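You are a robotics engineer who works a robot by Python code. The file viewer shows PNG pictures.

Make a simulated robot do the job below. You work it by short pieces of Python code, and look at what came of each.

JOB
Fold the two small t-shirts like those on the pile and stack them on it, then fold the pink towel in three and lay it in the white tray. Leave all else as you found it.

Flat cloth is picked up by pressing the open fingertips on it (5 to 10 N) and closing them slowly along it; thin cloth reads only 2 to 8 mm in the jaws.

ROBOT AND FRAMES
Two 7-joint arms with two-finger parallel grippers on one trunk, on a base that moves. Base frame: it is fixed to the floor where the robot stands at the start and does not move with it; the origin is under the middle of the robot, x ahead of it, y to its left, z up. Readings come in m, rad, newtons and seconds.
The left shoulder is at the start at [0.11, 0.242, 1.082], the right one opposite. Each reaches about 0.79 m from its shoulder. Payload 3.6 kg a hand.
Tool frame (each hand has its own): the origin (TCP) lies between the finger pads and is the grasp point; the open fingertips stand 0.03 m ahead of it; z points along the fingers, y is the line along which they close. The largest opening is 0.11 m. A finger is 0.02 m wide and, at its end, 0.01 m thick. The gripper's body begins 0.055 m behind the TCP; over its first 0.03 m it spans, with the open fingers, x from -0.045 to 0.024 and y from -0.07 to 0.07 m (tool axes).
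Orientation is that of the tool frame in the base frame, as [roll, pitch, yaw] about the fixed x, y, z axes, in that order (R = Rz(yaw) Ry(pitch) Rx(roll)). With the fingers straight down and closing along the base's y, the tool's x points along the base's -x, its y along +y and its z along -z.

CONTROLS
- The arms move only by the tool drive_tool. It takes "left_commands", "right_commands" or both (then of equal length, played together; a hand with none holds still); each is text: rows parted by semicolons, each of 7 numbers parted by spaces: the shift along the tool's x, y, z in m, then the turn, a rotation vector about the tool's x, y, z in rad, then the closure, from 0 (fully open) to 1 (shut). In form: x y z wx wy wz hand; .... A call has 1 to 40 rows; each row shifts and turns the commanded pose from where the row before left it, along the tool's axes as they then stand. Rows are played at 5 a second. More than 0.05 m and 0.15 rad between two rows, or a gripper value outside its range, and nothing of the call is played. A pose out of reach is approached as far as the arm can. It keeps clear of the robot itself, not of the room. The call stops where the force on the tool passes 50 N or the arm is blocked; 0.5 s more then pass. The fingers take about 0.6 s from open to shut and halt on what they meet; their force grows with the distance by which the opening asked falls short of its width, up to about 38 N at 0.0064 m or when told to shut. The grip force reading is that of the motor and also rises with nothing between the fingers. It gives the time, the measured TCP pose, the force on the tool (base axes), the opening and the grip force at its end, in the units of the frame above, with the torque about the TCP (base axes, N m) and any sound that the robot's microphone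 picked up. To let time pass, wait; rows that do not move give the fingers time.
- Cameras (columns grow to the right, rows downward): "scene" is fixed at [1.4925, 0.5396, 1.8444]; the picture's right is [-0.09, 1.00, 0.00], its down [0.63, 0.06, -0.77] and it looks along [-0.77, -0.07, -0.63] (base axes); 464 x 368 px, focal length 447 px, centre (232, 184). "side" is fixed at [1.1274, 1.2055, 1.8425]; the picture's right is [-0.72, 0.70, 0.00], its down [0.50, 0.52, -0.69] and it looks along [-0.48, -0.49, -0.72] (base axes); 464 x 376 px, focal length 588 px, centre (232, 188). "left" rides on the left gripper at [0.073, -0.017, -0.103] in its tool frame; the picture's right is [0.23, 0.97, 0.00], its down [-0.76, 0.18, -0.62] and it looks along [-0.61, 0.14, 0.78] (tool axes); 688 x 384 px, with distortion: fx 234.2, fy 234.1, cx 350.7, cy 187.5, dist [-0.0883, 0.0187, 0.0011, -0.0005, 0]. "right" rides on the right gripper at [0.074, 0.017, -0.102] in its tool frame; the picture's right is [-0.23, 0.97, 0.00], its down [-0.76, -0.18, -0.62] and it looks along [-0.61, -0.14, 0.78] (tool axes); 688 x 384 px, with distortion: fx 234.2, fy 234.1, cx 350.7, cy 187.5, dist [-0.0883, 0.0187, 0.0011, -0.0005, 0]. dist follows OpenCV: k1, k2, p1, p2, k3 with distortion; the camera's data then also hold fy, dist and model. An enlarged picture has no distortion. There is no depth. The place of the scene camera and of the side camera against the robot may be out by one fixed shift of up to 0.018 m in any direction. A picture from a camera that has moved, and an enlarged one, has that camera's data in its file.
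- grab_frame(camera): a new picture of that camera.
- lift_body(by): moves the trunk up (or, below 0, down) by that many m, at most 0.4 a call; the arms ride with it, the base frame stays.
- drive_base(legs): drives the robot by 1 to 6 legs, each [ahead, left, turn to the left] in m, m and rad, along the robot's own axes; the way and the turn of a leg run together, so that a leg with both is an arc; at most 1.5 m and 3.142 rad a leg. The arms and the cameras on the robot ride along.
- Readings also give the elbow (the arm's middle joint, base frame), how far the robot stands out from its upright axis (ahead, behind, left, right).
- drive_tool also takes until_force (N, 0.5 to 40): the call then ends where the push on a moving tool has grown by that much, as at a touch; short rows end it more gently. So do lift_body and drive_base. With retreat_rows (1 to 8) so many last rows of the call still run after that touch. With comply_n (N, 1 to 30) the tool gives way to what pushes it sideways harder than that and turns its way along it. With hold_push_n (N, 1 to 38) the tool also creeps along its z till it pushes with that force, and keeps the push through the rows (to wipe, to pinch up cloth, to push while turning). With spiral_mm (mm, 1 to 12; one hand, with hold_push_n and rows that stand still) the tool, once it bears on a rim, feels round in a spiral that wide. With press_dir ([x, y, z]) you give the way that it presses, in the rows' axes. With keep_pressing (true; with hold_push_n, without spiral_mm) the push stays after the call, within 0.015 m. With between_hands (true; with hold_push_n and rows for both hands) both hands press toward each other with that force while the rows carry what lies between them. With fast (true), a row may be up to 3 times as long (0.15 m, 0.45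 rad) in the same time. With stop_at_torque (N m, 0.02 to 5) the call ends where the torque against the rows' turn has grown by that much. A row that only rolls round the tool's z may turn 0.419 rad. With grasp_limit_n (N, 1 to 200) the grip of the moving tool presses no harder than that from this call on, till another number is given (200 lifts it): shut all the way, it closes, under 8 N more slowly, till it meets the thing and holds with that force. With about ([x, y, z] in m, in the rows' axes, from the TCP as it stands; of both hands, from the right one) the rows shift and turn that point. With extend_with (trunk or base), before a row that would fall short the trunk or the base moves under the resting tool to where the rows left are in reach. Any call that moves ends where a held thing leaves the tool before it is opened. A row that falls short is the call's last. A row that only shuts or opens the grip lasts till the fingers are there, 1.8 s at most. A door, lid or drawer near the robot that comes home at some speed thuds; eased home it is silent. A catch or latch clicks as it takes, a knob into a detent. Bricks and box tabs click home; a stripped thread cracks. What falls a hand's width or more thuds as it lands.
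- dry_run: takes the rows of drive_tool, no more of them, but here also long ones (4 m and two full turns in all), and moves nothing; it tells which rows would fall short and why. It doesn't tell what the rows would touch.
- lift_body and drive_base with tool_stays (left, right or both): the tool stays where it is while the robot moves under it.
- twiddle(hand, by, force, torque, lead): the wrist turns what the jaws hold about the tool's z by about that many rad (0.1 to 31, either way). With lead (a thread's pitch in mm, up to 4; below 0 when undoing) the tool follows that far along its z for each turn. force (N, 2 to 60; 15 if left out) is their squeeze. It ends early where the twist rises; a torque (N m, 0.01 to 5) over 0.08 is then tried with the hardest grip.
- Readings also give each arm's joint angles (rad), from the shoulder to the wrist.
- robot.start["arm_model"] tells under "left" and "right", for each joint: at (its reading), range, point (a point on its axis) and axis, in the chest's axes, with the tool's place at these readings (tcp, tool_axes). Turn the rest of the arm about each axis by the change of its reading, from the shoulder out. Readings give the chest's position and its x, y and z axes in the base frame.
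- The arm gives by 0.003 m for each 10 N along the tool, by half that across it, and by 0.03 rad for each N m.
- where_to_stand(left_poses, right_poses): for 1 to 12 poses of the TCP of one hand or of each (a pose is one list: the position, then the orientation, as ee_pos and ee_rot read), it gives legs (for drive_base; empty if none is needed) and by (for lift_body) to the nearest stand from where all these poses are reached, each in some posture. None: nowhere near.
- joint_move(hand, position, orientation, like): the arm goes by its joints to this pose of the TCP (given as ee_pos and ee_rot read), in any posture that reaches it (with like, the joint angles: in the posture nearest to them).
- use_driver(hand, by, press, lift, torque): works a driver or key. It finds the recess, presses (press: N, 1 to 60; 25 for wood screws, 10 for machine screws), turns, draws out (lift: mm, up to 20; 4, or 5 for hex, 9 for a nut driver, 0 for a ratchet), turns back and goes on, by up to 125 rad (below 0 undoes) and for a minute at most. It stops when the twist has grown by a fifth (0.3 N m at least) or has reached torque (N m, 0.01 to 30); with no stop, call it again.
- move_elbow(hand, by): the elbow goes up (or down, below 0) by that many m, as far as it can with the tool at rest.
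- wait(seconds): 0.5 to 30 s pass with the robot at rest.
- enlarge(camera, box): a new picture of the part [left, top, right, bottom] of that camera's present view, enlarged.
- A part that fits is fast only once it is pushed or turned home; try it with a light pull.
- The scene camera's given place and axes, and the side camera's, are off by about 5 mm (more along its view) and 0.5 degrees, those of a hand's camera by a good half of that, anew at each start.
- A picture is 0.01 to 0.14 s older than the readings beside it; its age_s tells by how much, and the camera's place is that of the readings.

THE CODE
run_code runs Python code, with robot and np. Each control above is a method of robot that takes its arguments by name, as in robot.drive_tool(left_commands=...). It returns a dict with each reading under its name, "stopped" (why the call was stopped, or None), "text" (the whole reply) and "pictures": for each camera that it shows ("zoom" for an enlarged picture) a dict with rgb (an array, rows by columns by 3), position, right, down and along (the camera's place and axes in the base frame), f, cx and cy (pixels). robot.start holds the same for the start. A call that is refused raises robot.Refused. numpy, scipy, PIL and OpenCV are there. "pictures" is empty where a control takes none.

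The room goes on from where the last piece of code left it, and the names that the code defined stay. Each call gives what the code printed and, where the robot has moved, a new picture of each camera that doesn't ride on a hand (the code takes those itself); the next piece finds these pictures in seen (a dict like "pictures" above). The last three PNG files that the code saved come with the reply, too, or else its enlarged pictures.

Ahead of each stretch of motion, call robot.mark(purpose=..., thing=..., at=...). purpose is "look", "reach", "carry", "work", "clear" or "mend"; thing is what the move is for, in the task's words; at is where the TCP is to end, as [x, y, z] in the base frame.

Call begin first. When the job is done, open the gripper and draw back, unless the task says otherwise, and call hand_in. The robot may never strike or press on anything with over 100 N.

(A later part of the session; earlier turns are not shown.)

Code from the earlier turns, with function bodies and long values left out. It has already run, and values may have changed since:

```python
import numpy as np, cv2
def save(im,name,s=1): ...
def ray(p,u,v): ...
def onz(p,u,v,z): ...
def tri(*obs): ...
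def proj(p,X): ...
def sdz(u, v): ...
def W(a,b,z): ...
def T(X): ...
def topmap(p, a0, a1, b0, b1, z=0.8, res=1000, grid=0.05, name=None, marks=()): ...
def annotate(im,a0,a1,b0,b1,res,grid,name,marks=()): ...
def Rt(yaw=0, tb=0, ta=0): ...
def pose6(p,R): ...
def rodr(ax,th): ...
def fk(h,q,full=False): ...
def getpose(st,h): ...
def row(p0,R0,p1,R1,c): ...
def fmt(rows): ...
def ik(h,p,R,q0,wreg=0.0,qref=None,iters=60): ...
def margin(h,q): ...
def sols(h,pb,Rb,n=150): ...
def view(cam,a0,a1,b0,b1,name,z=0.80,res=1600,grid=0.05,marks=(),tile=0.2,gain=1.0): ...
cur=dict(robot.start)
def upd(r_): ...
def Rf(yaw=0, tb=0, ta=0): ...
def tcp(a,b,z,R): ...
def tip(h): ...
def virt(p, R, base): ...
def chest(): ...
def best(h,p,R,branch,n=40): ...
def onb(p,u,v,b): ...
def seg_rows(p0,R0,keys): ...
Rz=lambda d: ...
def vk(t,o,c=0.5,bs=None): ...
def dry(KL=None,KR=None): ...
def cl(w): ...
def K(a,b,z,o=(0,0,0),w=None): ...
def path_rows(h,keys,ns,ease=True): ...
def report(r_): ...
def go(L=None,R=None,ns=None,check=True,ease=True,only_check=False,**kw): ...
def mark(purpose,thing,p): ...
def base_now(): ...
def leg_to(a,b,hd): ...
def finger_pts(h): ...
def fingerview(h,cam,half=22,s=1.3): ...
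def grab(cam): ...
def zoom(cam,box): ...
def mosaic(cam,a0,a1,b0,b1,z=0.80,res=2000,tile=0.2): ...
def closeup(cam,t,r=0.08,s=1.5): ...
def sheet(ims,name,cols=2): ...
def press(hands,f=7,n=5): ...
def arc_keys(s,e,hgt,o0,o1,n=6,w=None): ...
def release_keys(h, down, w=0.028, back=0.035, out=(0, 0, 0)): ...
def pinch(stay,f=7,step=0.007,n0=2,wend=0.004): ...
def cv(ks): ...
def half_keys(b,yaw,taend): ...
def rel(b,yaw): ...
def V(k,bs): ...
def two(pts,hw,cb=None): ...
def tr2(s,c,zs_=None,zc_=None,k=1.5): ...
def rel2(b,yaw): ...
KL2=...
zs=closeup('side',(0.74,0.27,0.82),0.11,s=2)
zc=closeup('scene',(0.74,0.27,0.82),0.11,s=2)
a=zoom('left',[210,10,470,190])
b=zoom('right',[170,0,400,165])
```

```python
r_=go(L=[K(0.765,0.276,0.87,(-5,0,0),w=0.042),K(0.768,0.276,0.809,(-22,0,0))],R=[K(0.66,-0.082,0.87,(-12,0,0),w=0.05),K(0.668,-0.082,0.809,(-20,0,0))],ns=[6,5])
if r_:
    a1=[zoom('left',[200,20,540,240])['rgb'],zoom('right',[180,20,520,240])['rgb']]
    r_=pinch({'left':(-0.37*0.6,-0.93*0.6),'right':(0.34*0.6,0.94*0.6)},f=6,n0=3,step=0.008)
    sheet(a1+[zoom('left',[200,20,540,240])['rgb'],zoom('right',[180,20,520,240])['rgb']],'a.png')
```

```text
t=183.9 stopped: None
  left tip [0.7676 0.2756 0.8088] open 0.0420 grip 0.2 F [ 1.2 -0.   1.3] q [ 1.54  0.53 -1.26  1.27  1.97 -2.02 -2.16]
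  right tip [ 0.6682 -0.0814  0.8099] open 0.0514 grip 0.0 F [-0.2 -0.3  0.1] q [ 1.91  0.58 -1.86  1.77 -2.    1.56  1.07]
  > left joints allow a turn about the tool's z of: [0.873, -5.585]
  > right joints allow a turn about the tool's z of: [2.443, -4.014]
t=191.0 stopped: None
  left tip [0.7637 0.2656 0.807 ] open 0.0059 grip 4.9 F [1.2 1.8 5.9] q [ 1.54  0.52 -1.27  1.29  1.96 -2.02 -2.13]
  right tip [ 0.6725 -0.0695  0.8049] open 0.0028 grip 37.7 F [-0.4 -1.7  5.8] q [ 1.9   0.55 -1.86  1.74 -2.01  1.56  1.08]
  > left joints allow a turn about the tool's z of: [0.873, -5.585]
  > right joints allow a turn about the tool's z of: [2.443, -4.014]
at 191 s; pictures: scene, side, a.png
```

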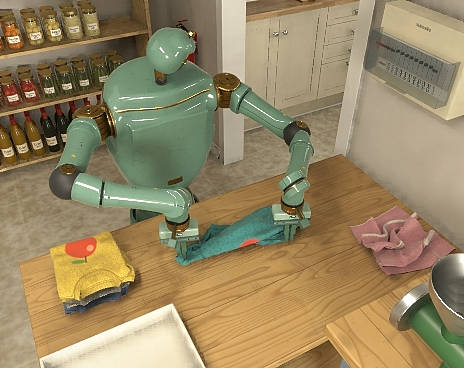

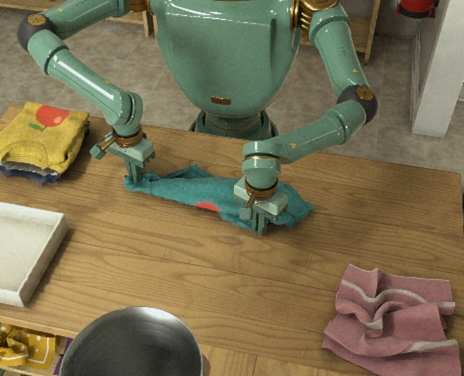

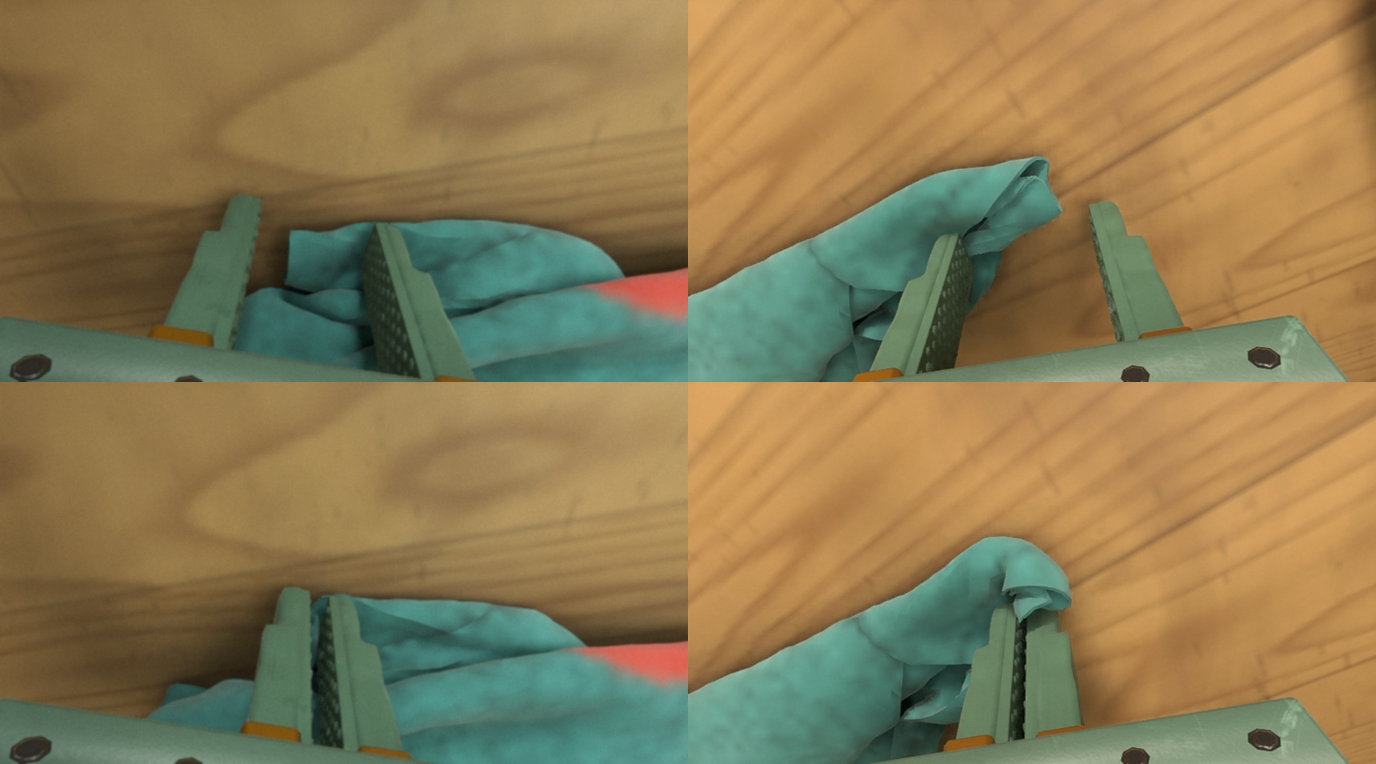

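```python
mark('work','teal t-shirt',tcp(0.76,0.315,1.19,Rf(0,0,30)))
r_=go(L=[K(0.75,0.285,0.90,(-15,0,3),w=0),K(0.75,0.305,1.05,(-5,-8,15)),K(0.77,0.315,1.19,(0,-15,30))],R=[K(0.69,-0.08,0.90,(-12,0,3),w=0),K(0.73,-0.09,1.05,(-3,8,15)),K(0.77,-0.095,1.19,(0,15,30))],ns=[5,6,7])
zs=closeup('side',(0.77,0.11,1.0),0.28,s=2);zc=closeup('scene',(0.77,0.11,1.02),0.26,s=2)
save(np.clip(zs[0]*1.2,0,255).astype(np.uint8),'a.png');save(zc[0],'b.png');sheet([grab('left')['rgb'],grab('right')['rgb']],'c.png')
```

```text
t=195.0 stopped: None
  left tip [0.7716 0.3141 1.1867] open 0.0036 grip 38.0 F [ 0.7 -1.3 -0.9] q [ 2.13  0.72 -1.07  1.36  2.3  -2.15 -1.73]
  right tip [ 0.7721 -0.0926  1.1862] open 0.0028 grip 38.2 F [-0.6 -0.2  0.2] q [ 2.45  0.6  -1.6   1.39 -1.85  1.72  0.33]
  > left joints allow a turn about the tool's z of: [1.745, -5.411]
  > right joints allow a turn about the tool's z of: [3.142, -3.316]
at 196 s; pictures: scene, side, a.png, b.png, c.png
```

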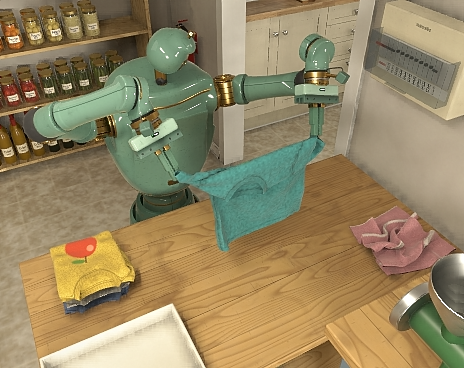

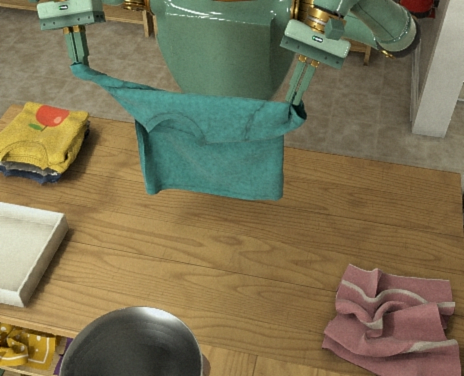

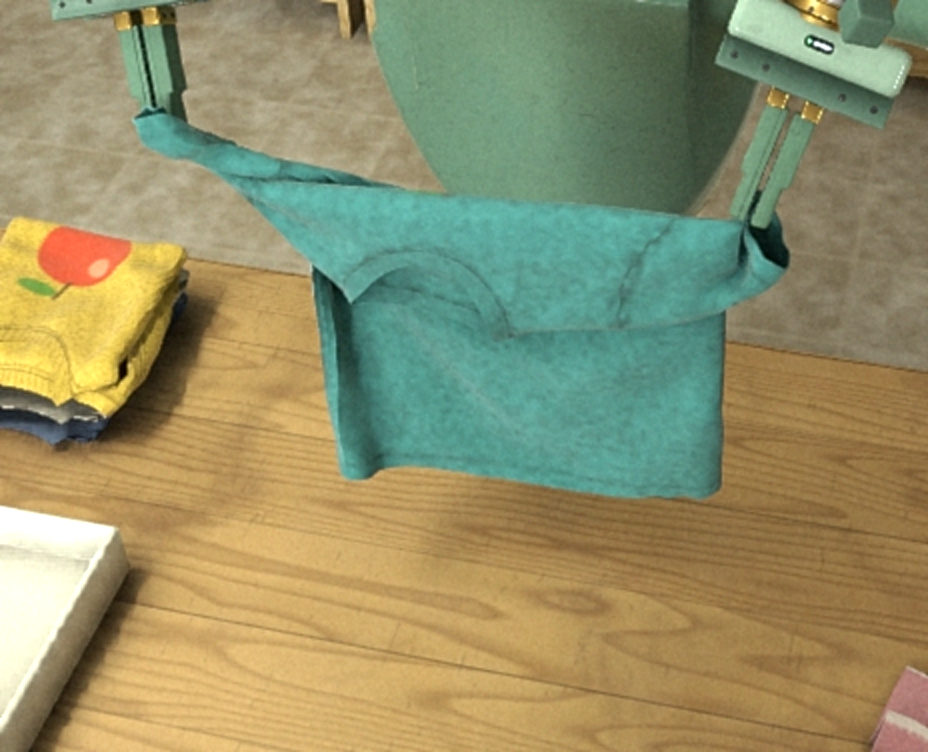

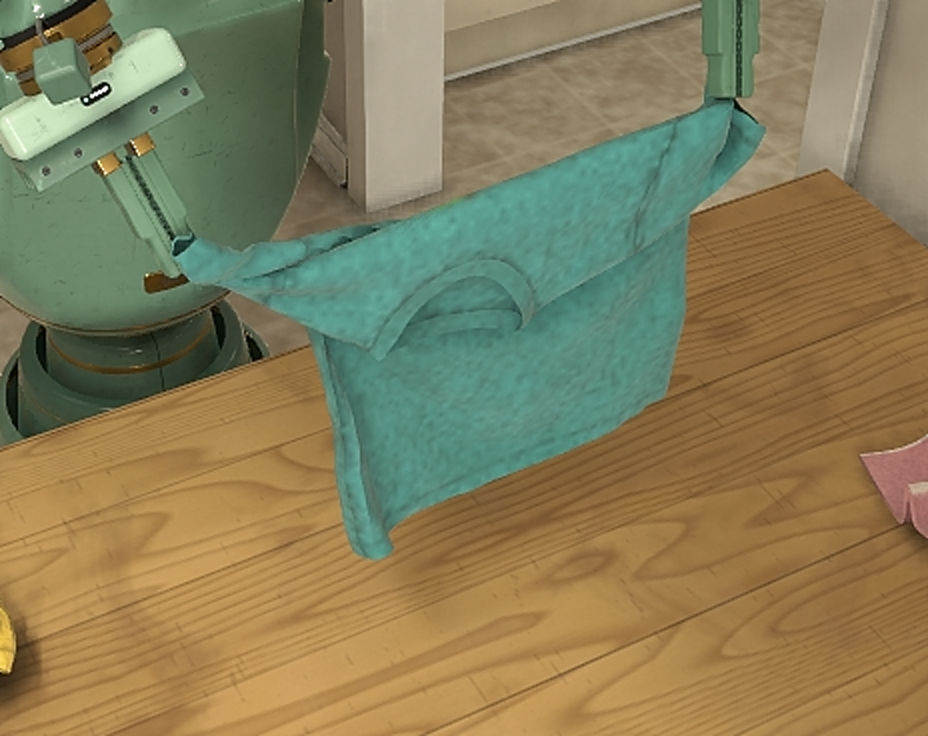

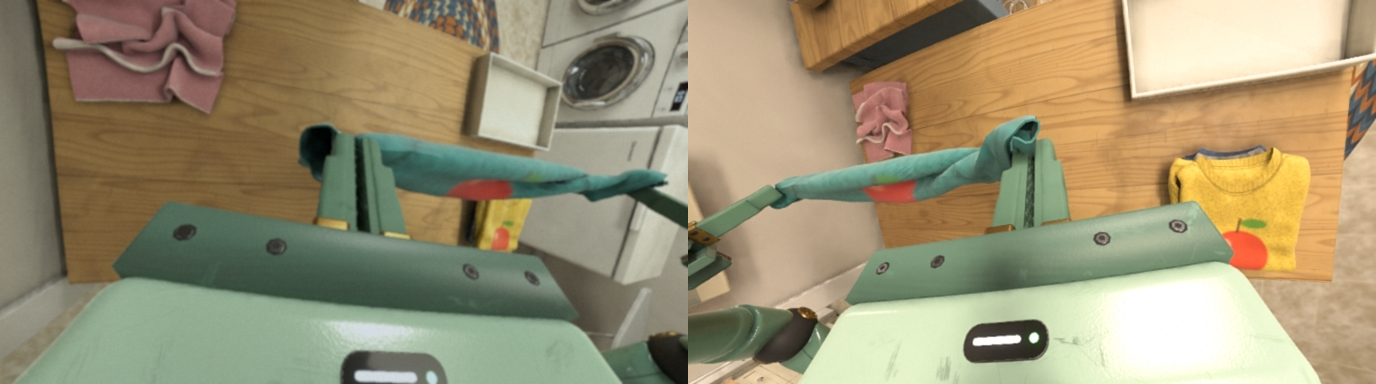

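```python
print('hem B',tr2((355,478),(378,558),k=2),'hem D',tr2((720,490),(666,398),k=2),'collar',tr2((352,303),(377,360),k=2),tr2((511,338),(522,331),k=2))
r_=upd(robot.drive_base(legs=[leg_to(0.22,0.075,0)]));report(r_);print(base_now())
def twoc(pts,hw,tb=15): return [K(a,b+hw,z,(0,-tb,ta),w=0) for a,b,z,ta in pts],[K(a,b-hw,z,(0,tb,ta),w=0) for a,b,z,ta in pts]
KL,KR=twoc([(0.91,0.08,1.14,35),(0.92,0.075,1.08,35),(0.84,0.075,0.99,28),(0.73,0.075,0.89,15),(0.64,0.075,0.822,0)],0.205)
dry(cv(KL),cv(KR))
```

```text
hem B (array([0.8012, 0.0233, 0.9008]), [0.0001, 0.0001]) hem D (array([0.7506, 0.3066, 0.8965]), [0.0034, 0.0034]) collar (array([0.7835, 0.0333, 1.0712]), [0.0007, 0.0007]) (array([0.7777, 0.1488, 1.0504]), [0.003, 0.003])
t=198.8 stopped: None
  left tip [0.8492 0.3247 1.1863] open 0.0036 grip 38.6 F [ 0.5 -0.8 -0.7] q [ 2.14  0.72 -1.07  1.36  2.3  -2.15 -1.73]
  right tip [ 0.8451 -0.0818  1.1863] open 0.0028 grip 38.3 F [-0.4  0.1  0.3] q [ 2.46  0.6  -1.6   1.39 -1.85  1.73  0.33]
[ 0.2226  0.0783 -0.5133]
every row is in reach
at 199 s; pictures: scene, side
```

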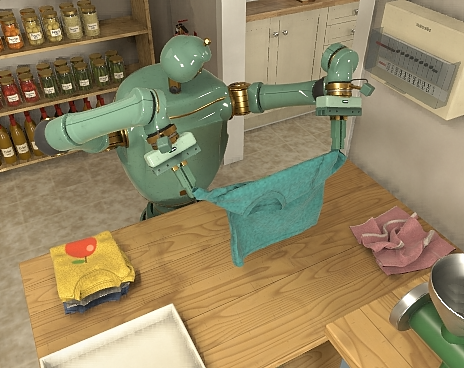

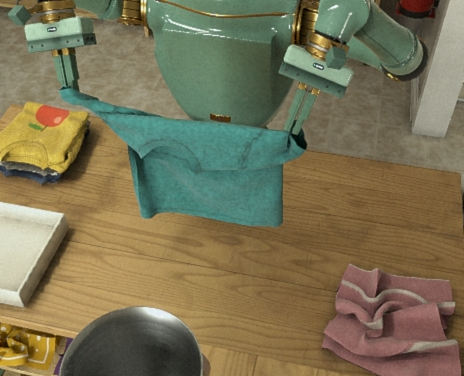

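```python
KL,KR=twoc([(0.90,0.085,1.14,35),(0.91,0.075,1.075,35),(0.83,0.075,0.985,28),(0.72,0.075,0.885,15),(0.635,0.075,0.822,0)],0.206)
r_=go(L=KL,R=KR,ns=[4,4,5,6,6])
view('side',0.46,1.02,-0.2,0.42,'m2.png',z=0.808,res=1400,gain=1.3);view('scene',0.46,1.02,-0.2,0.42,'m1.png',z=0.808,res=1400,gain=1.2)
```

```text
t=206.1 stopped: None
  left tip [0.6348 0.2809 0.8226] open 0.0036 grip 37.8 F [ 0.9 -0.8  0.1] q [ 1.36  1.11 -1.22  2.26  2.   -1.69 -1.52]
  right tip [ 0.6344 -0.1305  0.8224] open 0.0028 grip 38.5 F [-0.1  0.2  0.6] q [ 1.87  1.12 -1.8   2.26 -1.95  1.38  0.72]
  > left joints allow a turn about the tool's z of: [1.571, -4.538]
  > right joints allow a turn about the tool's z of: [2.269, -3.665]
at 206 s; pictures: scene, side, m2.png, m1.png
```

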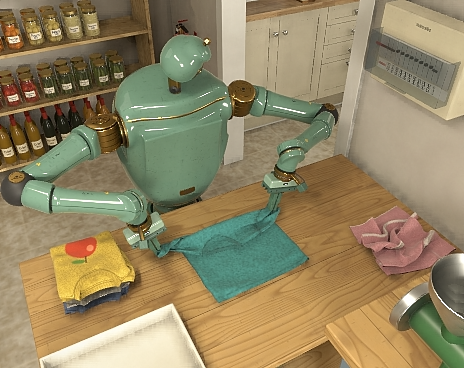

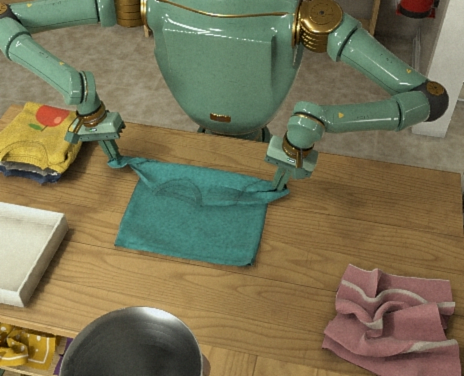

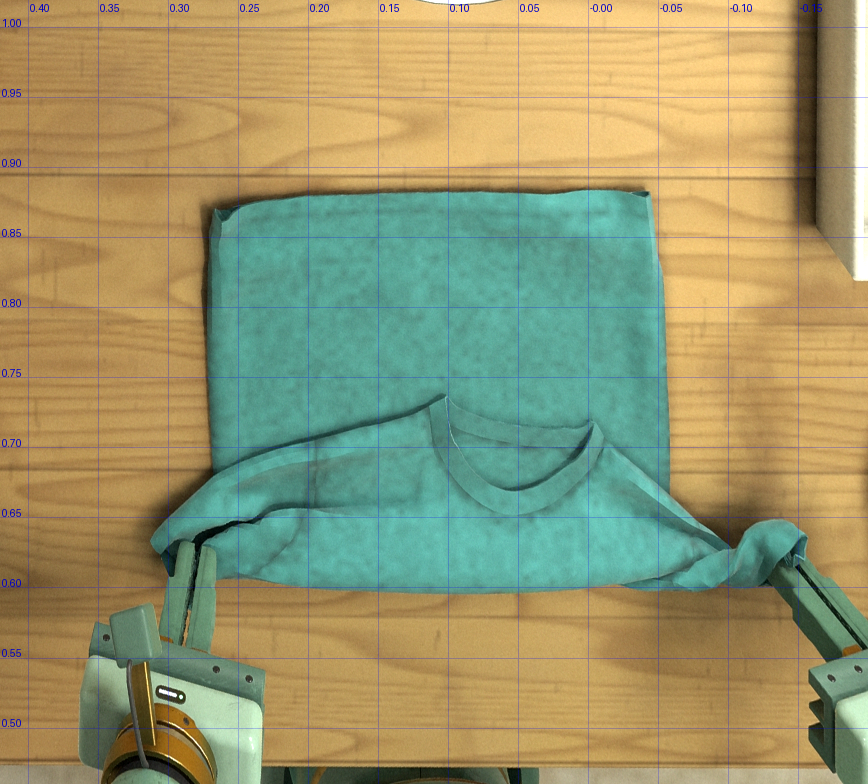

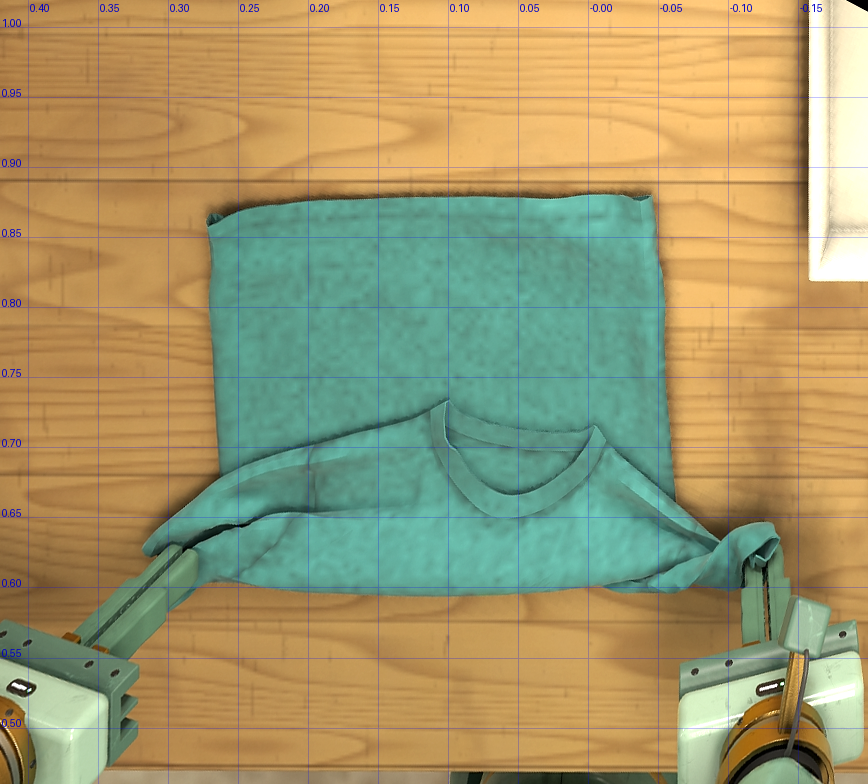

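```python
mark('reach','teal t-shirt',tcp(0.848,0.268,0.805,Rf()))
KL=[K(0.635,0.288,0.824,(0,-15,0),w=0.035),K(0.635,0.305,0.865,(0,-10,0)),K(0.76,0.285,0.88,(0,0,0),w=0.046),K(0.848,0.268,0.85),K(0.849,0.268,0.809)]
KR=[K(0.635,-0.137,0.824,(0,15,0),w=0.035),K(0.635,-0.145,0.868,(0,8,0)),K(0.77,-0.085,0.88,(0,0,0),w=0.046),K(0.861,-0.047,0.85),K(0.862,-0.047,0.809)]
r_=go(L=KL,R=KR,ns=[3,3,5,4,4])
if r_:
    a1=[zoom('left',[200,20,540,240])['rgb'],zoom('right',[180,20,520,240])['rgb']]
    r_=pinch({'left':(0,-1),'right':(0,1)},n0=4)
    sheet(a1+[zoom('left',[200,20,540,240])['rgb'],zoom('right',[180,20,520,240])['rgb']],'a.png')
    view('side',0.46,1.02,-0.2,0.42,'m2.png',z=0.808,res=1400,gain=1.3)
```

```text
t=210.3 stopped: None
  left tip [0.8492 0.2684 0.8087] open 0.0456 grip 0.0 F [0.8 0.3 0.2] q [ 1.54  0.48 -1.26  1.24  1.96 -2.03 -1.75]
  right tip [ 0.862  -0.0473  0.8085] open 0.0457 grip 0.0 F [-0.4 -0.2  0.2] q [ 1.86  0.26 -1.85  1.05 -1.9   1.62  0.28]
  > left joints allow a turn about the tool's z of: [1.396, -5.236]
  > right joints allow a turn about the tool's z of: [2.793, -3.316]
t=212.9 stopped: None
  left tip [0.8487 0.2482 0.8038] open 0.0024 grip 38.3 F [0.7 1.5 8. ] q [ 1.54  0.43 -1.27  1.22  1.93 -2.02 -1.73]
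  right tip [ 0.8621 -0.0267  0.8036] open 0.0024 grip 38.0 F [-0.1 -2.2  7.2] q [ 1.84  0.21 -1.84  1.01 -1.9   1.61  0.3 ]
  > left joints allow a turn about the tool's z of: [1.396, -5.236]
  > right joints allow a turn about the tool's z of: [2.793, -3.316]
at 213 s; pictures: scene, side, a.png, m2.png
```

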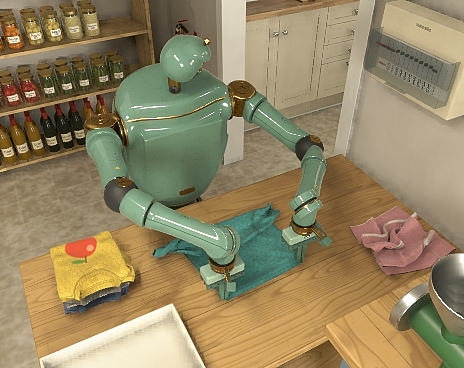

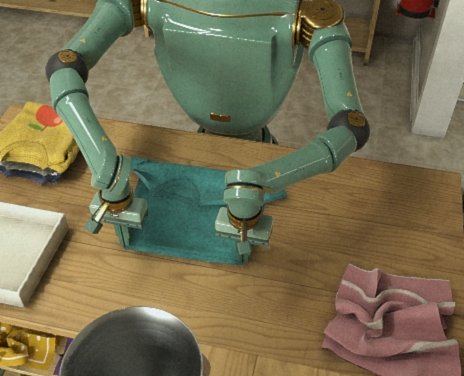

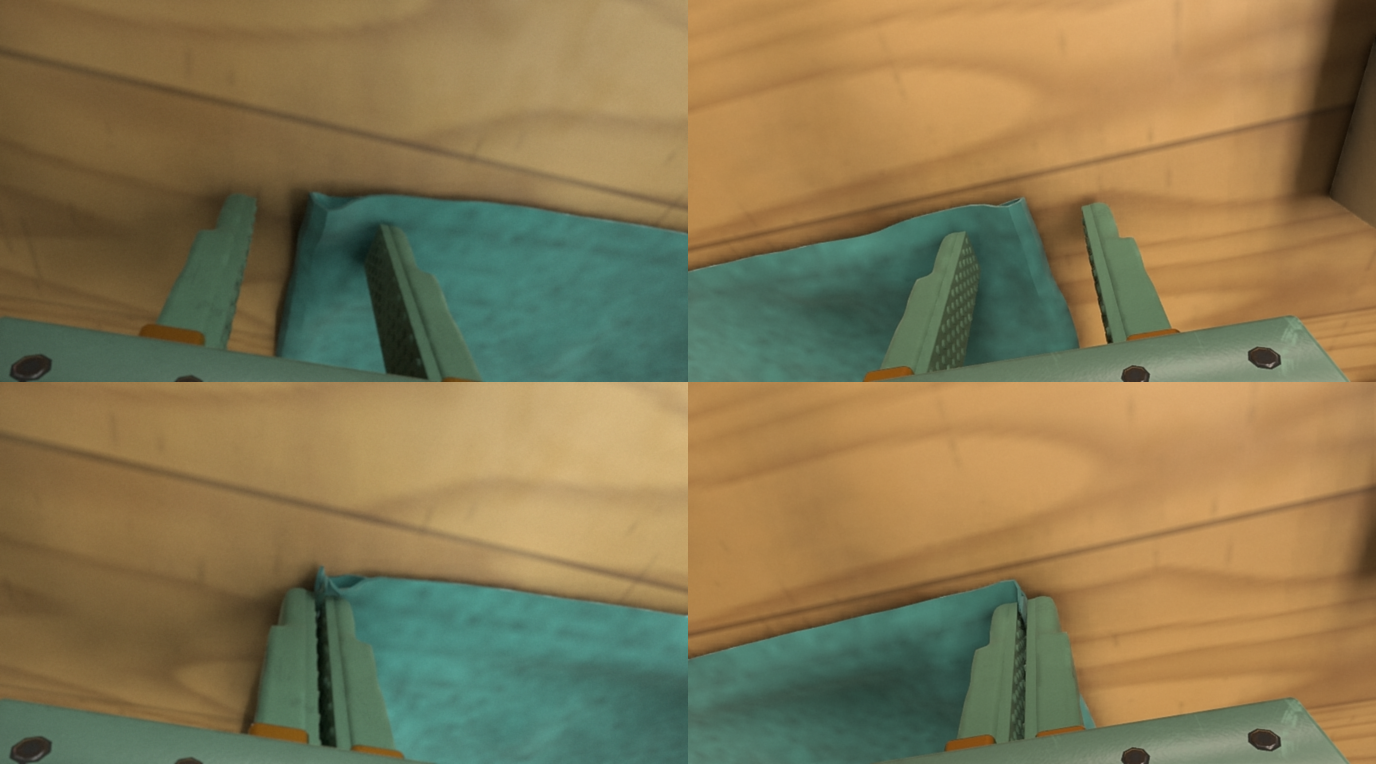

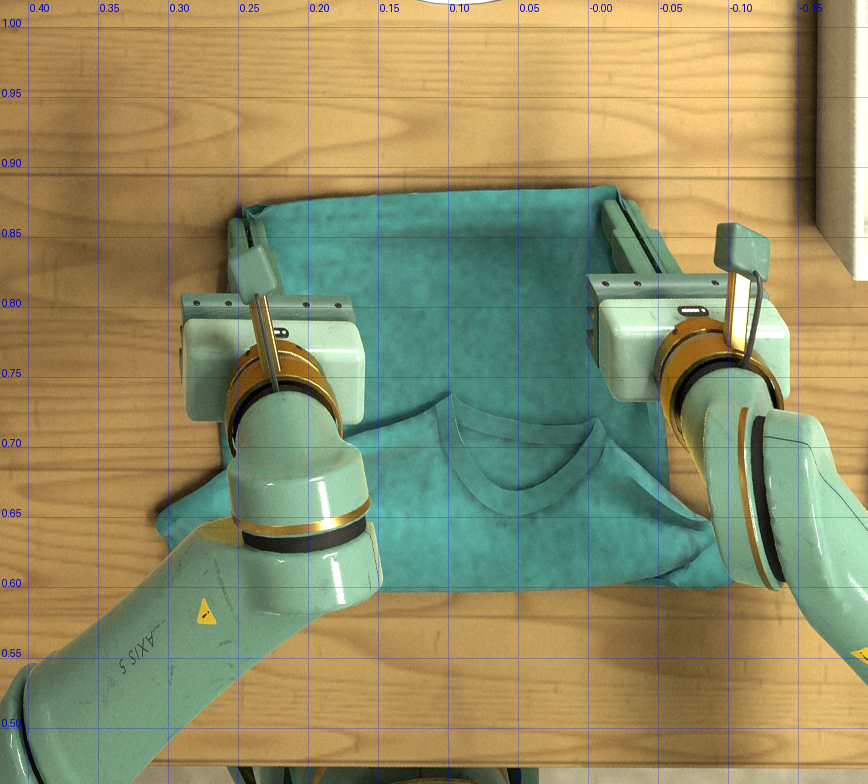

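```python
def twoh(pts,cb=0.095,hw=0.1385):
    return [K(a,b+hw,z,(0,-tb,ta),w=0) for a,b,z,ta,tb in pts],[K(a+0.003,b-hw,z,(0,tb,ta),w=0) for a,b,z,ta,tb in pts]
KL,KR=twoh([(0.835,0.108,0.91,5,8),(0.76,0.105,1.04,18,15),(0.68,0.10,1.16,30,18),(0.65,0.10,1.285,40,18)])
mark('work','teal t-shirt',tcp(0.65,0.238,1.285,Rf(0,-18,40)))
r_=go(L=KL,R=KR,ns=[5,6,6,6])
print(T(cur['left_elbow']))
zs=closeup('side',(0.65,0.10,1.02),0.28,s=2);zc=closeup('scene',(0.65,0.10,1.04),0.27,s=2)
save(np.clip(zs[0]*1.2,0,255).astype(np.uint8),'a.png');save(zc[0],'b.png');sheet([grab('left')['rgb'],grab('right')['rgb']],'c.png')
```

```text
t=218.0 stopped: None
  left tip [0.6526 0.238  1.2827] open 0.0024 grip 38.0 F [ 1.  -0.7 -1.7] q [ 2.54  0.78 -1.07  1.87  2.66 -2.24 -1.05]
  right tip [ 0.6546 -0.0362  1.2822] open 0.0024 grip 38.4 F [-0.4 -0.7  0.5] q [ 2.72  0.69 -1.32  1.85 -1.87  1.96  0.7 ]
  > left joints allow a turn about the tool's z of: [2.269, -4.363]
  > right joints allow a turn about the tool's z of: [2.793, -3.665]
[0.5035 0.5183 1.2519]
at 219 s; pictures: scene, side, a.png, b.png, c.png
```

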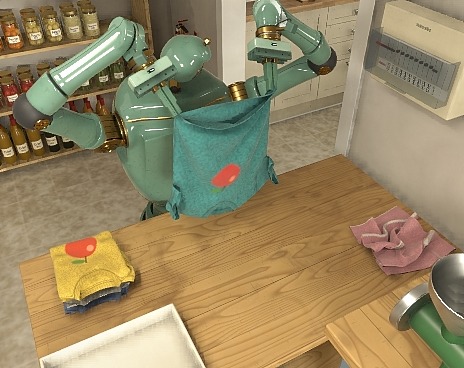

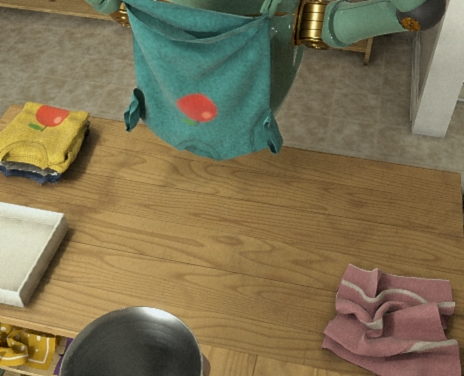

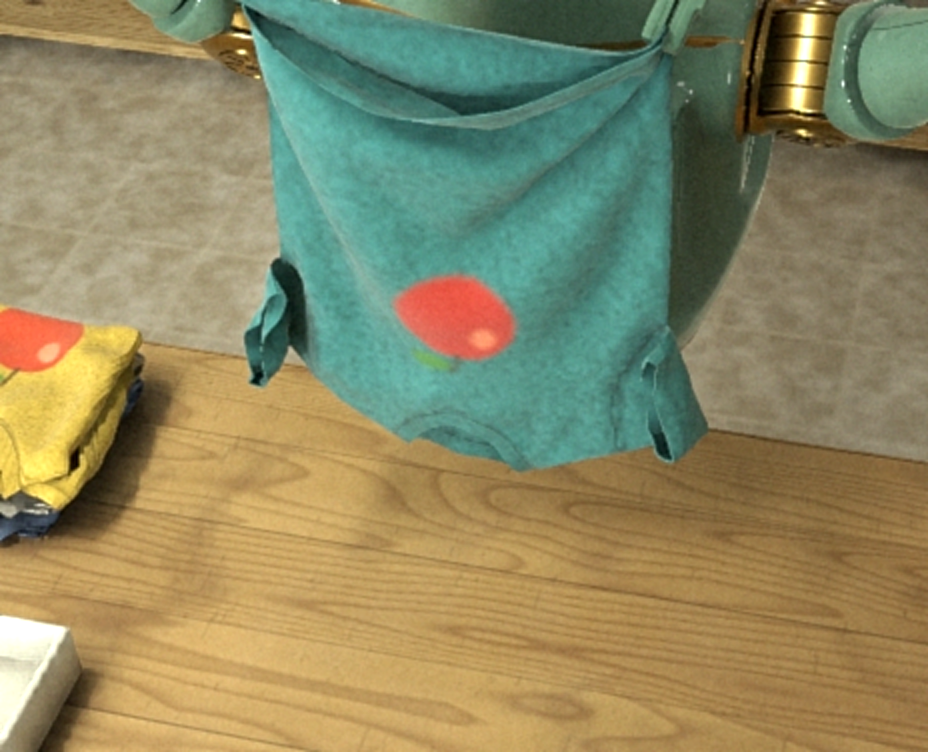

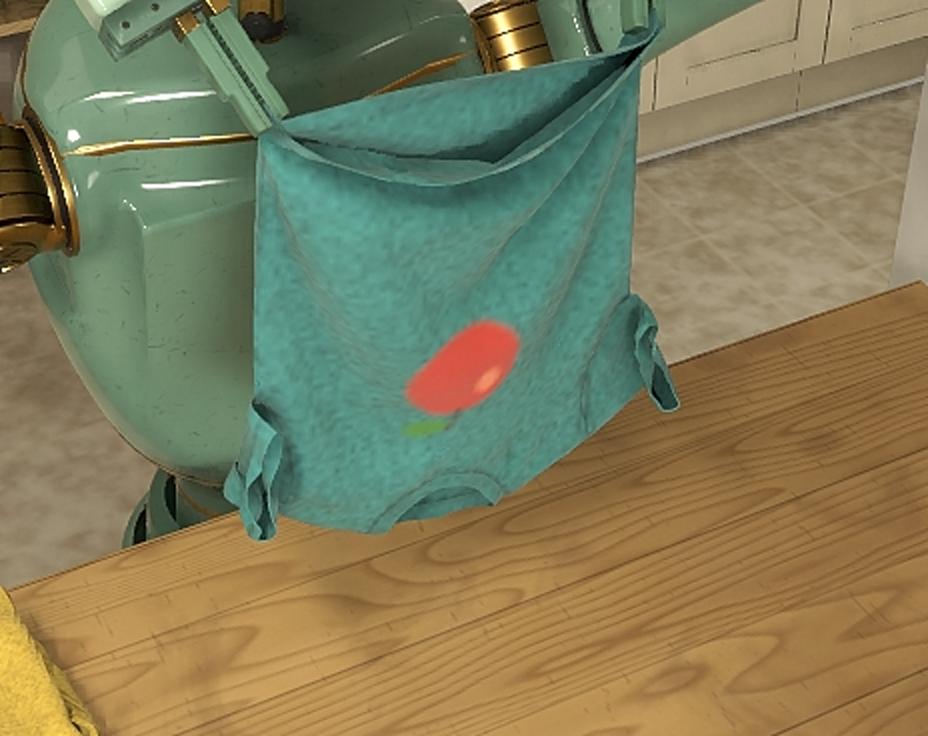

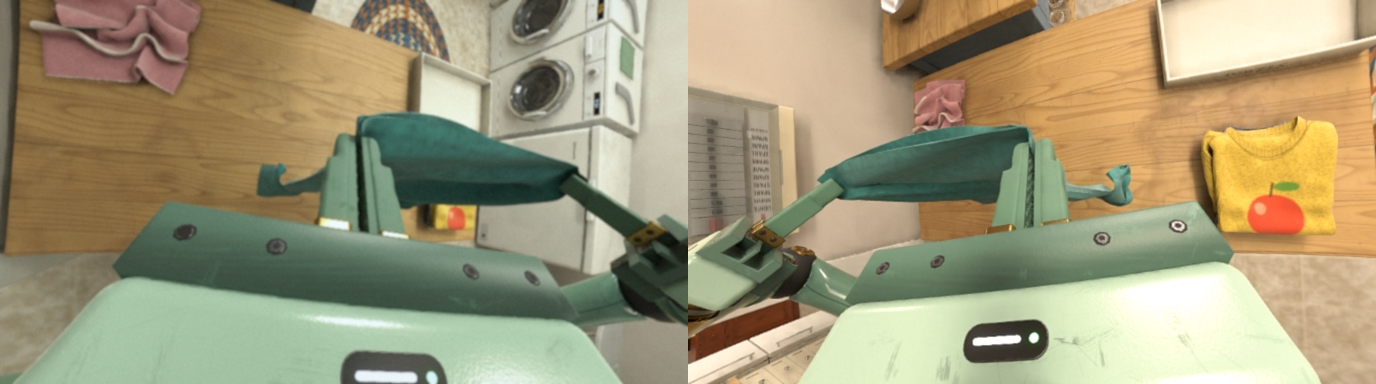

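```python
print('collar B',tr2((408,441),(372,533),k=2),'collar D',tr2((524,471),(495,505),k=2),'cuff B',tr2((255,385),(262,540),k=2),'cuff D',tr2((668,462),(672,411),k=2))
print('cuff top D',tr2((648,360),(643,325),k=2),'armpit D',tr2((668,325),(633,293),k=2),'armpit B',tr2((280,258),(255,400),k=2))
```

```text
collar B (array([0.6132, 0.0345, 0.8718]), [0.0015, 0.0015]) collar D (array([0.6284, 0.1371, 0.8717]), [0.0003, 0.0003]) cuff B (array([ 0.6597, -0.0721,  0.9516]), [0.0013, 0.0013]) cuff D (array([0.6867, 0.2631, 0.9633]), [0.0013, 0.0013])
cuff top D (array([0.6697, 0.2417, 1.0437]), [0.0012, 0.0012]) armpit D (array([0.64  , 0.2503, 1.0527]), [0.0003, 0.0003]) armpit B (array([ 0.6205, -0.0532,  1.0486]), [0.0007, 0.0007])
at 219 s; pictures: none, as the robot has not moved
```

```python
mark('work','teal t-shirt',tcp(0.90,0.24,0.812,Rf()))
r_=upd(robot.drive_base(legs=[leg_to(0.085,0.078,0)]));report(r_);print(base_now())
KL,KR=twoh([(0.515,0.10,1.21,35,18),(0.545,0.10,1.155,32,18)],hw=0.146)
r_=go(L=KL,R=KR,ns=[5,4])
zs=closeup('side',(0.53,0.10,0.92),0.22,s=1.5);zc=closeup('scene',(0.53,0.10,0.92),0.22,s=1.5)
sheet([np.clip(zs[0]*1.2,0,255).astype(np.uint8),zc[0],grab('left')['rgb'],grab('right')['rgb']],'a.png')
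```

```text
t=220.6 stopped: None
  left tip [0.5143 0.2413 1.2834] open 0.0024 grip 37.8 F [ 0.7 -0.4 -1.8] q [ 2.53  0.78 -1.06  1.88  2.66 -2.24 -1.05]
  right tip [ 0.5181 -0.0334  1.283 ] open 0.0024 grip 38.1 F [-1.  -0.9  0.1] q [ 2.72  0.69 -1.32  1.85 -1.87  1.96  0.7 ]
[0.0829 0.075  0.0597]
t=223.0 stopped: None
  left tip [0.5464 0.2456 1.1545] open 0.0024 grip 37.6 F [ 0.4 -0.7 -0.7] q [ 2.18  0.91 -1.03  2.13  2.45 -2.05 -1.14]
  right tip [ 0.5491 -0.0456  1.1551] open 0.0024 grip 38.5 F [-1.   0.2  0.4] q [ 2.44  0.82 -1.35  2.11 -1.9   1.79  0.84]
  > left joints allow a turn about the tool's z of: [2.443, -4.538]
  > right joints allow a turn about the tool's z of: [2.793, -3.84]
at 223 s; pictures: scene, side, a.png
```

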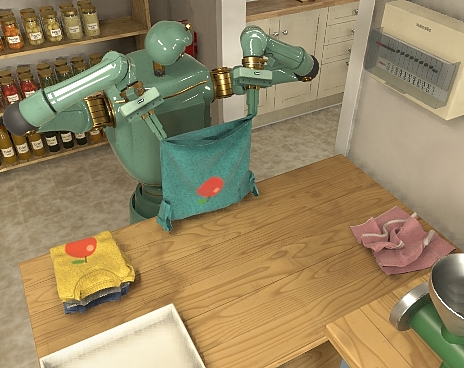

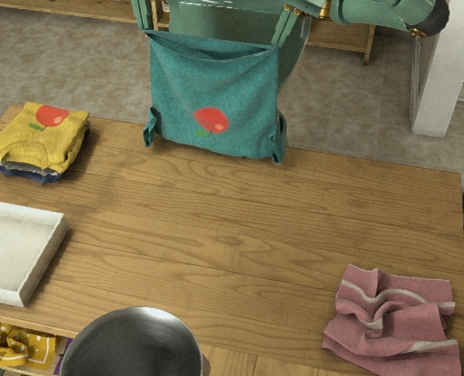

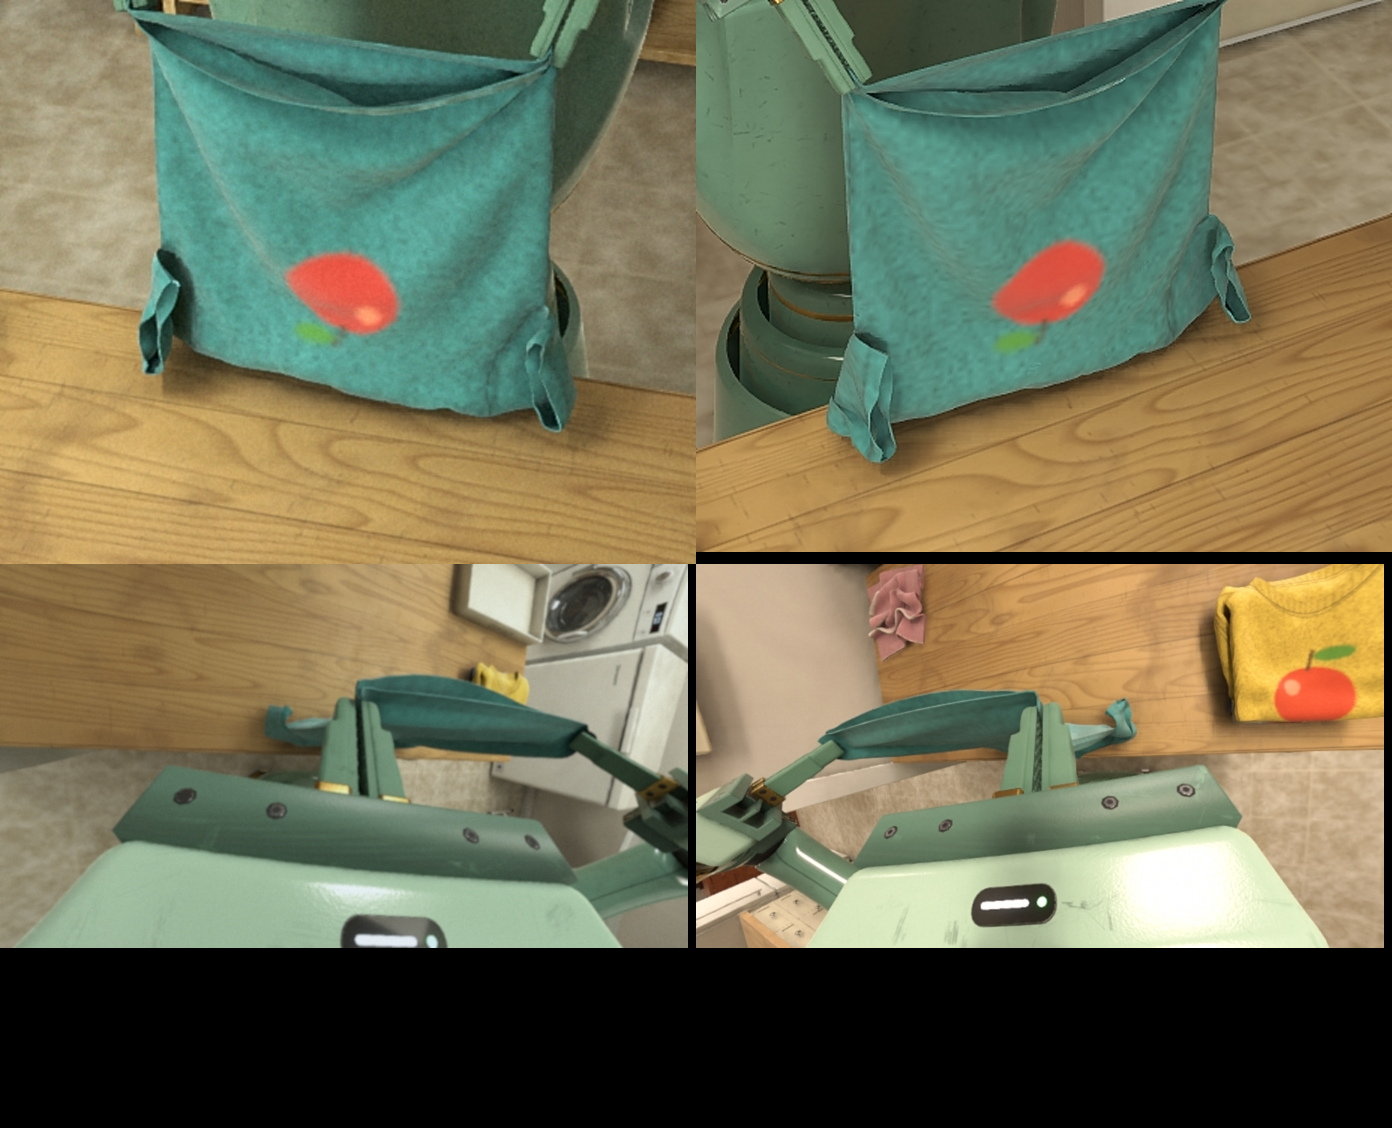

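```python
KL,KR=twoh([(0.585,0.10,1.095,28,18)],hw=0.148)
r_=go(L=KL,R=KR,ns=[4])
r_=upd(robot.drive_base(legs=[leg_to(0.235,0.078,0)]));report(r_);print(base_now())
KL,KR=twoh([(0.80,0.10,1.0,20,15),(0.865,0.10,0.89,12,10),(0.895,0.10,0.818,5,8)],hw=0.147)
r_=go(L=KL,R=KR,ns=[5,5,5])
view('side',0.44,1.0,-0.2,0.42,'m2.png',z=0.808,res=1400,gain=1.3);view('scene',0.44,1.0,-0.2,0.42,'m1.png',z=0.808,res=1400,gain=1.2)
sheet([grab('left')['rgb'],grab('right')['rgb']],'c.png')
```

```text
t=226.8 stopped: None
  left tip [0.5852 0.2488 1.0953] open 0.0024 grip 37.8 F [ 0.6 -1.1 -0.5] q [ 1.98  0.91 -1.04  2.1   2.29 -1.98 -1.26]
  right tip [ 0.5882 -0.048   1.0953] open 0.0024 grip 38.1 F [-0.9  0.3  0.3] q [ 2.28  0.83 -1.42  2.08 -1.96  1.69  0.83]
  > left joints allow a turn about the tool's z of: [2.269, -4.712]
  > right joints allow a turn about the tool's z of: [2.793, -3.84]
t=229.5 stopped: None
  left tip [0.736  0.2499 1.0955] open 0.0024 grip 37.8 F [ 0.6 -1.6 -0.5] q [ 1.98  0.9  -1.04  2.1   2.29 -1.98 -1.26]
  right tip [ 0.7378 -0.0465  1.0952] open 0.0024 grip 38.5 F [-0.9  0.3  0.6] q [ 2.28  0.83 -1.42  2.08 -1.96  1.69  0.83]
[0.2359 0.0765 0.1743]
t=233.6 stopped: None
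  left tip [0.895  0.2467 0.8173] open 0.0024 grip 38.4 F [ 1.1 -0.2  0. ] q [ 1.52  0.44 -1.17  1.16  1.87 -1.87 -1.9 ]
  right tip [ 0.8987 -0.0466  0.8179] open 0.0024 grip 38.1 F [-0.5 -0.2  0.1] q [ 1.79  0.36 -1.69  1.1  -1.93  1.52  0.28]
  > left joints allow a turn about the tool's z of: [1.047, -5.061]
  > right joints allow a turn about the tool's z of: [2.793, -3.316]
at 234 s; pictures: scene, side, m2.png, m1.png, c.png
```

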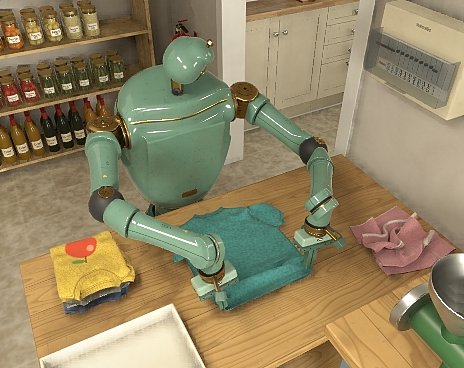

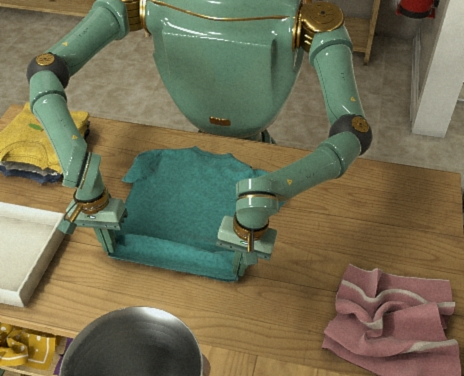

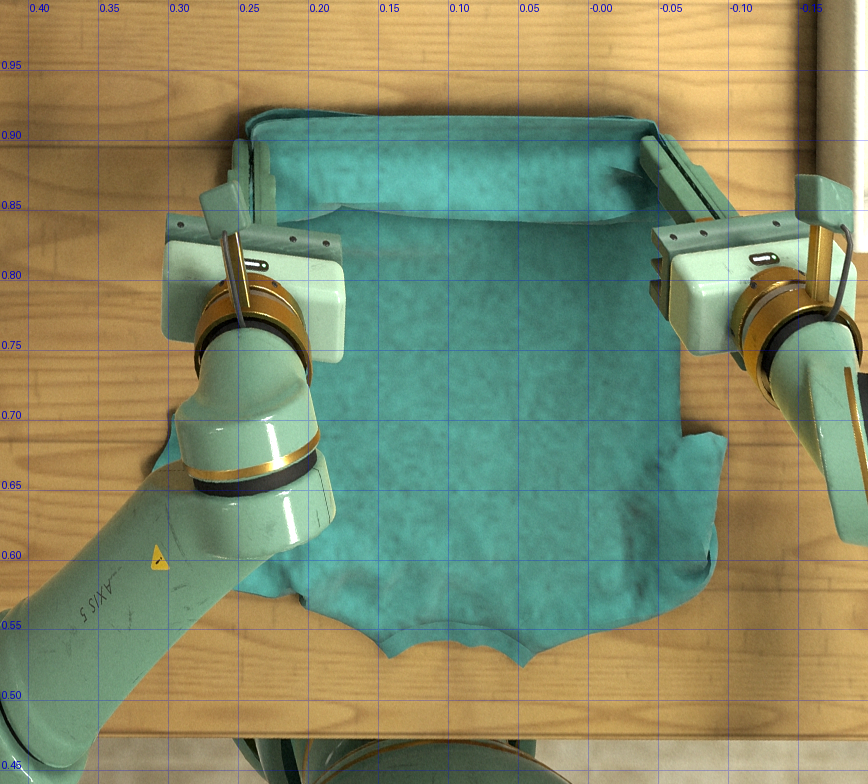

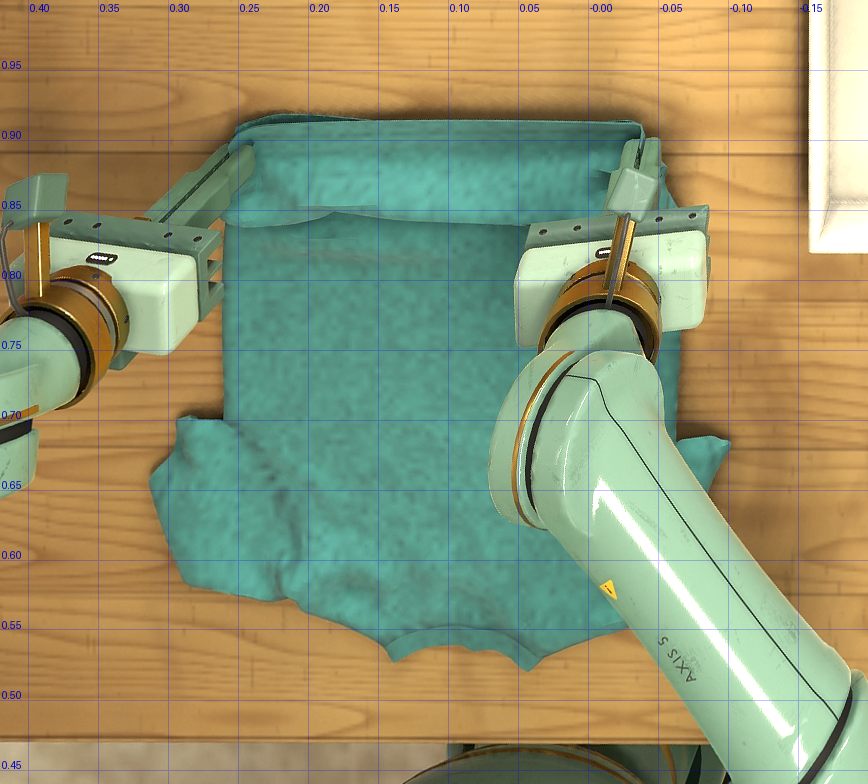

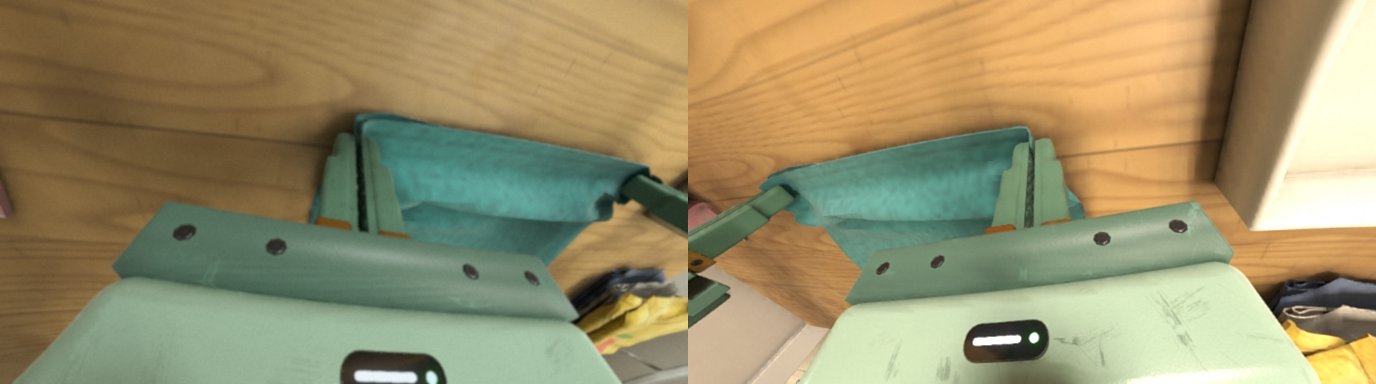

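```python
KL,KR=twoh([(0.92,0.10,0.835,14,8),(0.945,0.10,0.818,20,8)],hw=0.147)
r_=go(L=KL,R=KR,ns=[3,3])
view('side',0.44,1.0,-0.2,0.42,'m2.png',z=0.808,res=1400,gain=1.3);view('scene',0.44,1.0,-0.2,0.42,'m1.png',z=0.808,res=1400,gain=1.2)
```

```text
t=235.3 stopped: None
  left tip [0.9453 0.2472 0.8185] open 0.0024 grip 37.5 F [ 0.4 -0.5 -0.4] q [ 1.48  0.44 -1.13  1.19  1.55 -1.61 -2.01]
  right tip [ 0.9478 -0.0472  0.8172] open 0.0024 grip 38.2 F [-0.6 -0.2  0.3] q [ 1.76  0.38 -1.67  1.13 -2.08  1.28  0.44]
  > left joints allow a turn about the tool's z of: [0.873, -4.887]
  > right joints allow a turn about the tool's z of: [2.793, -3.491]
at 235 s; pictures: scene, side, m2.png, m1.png
```

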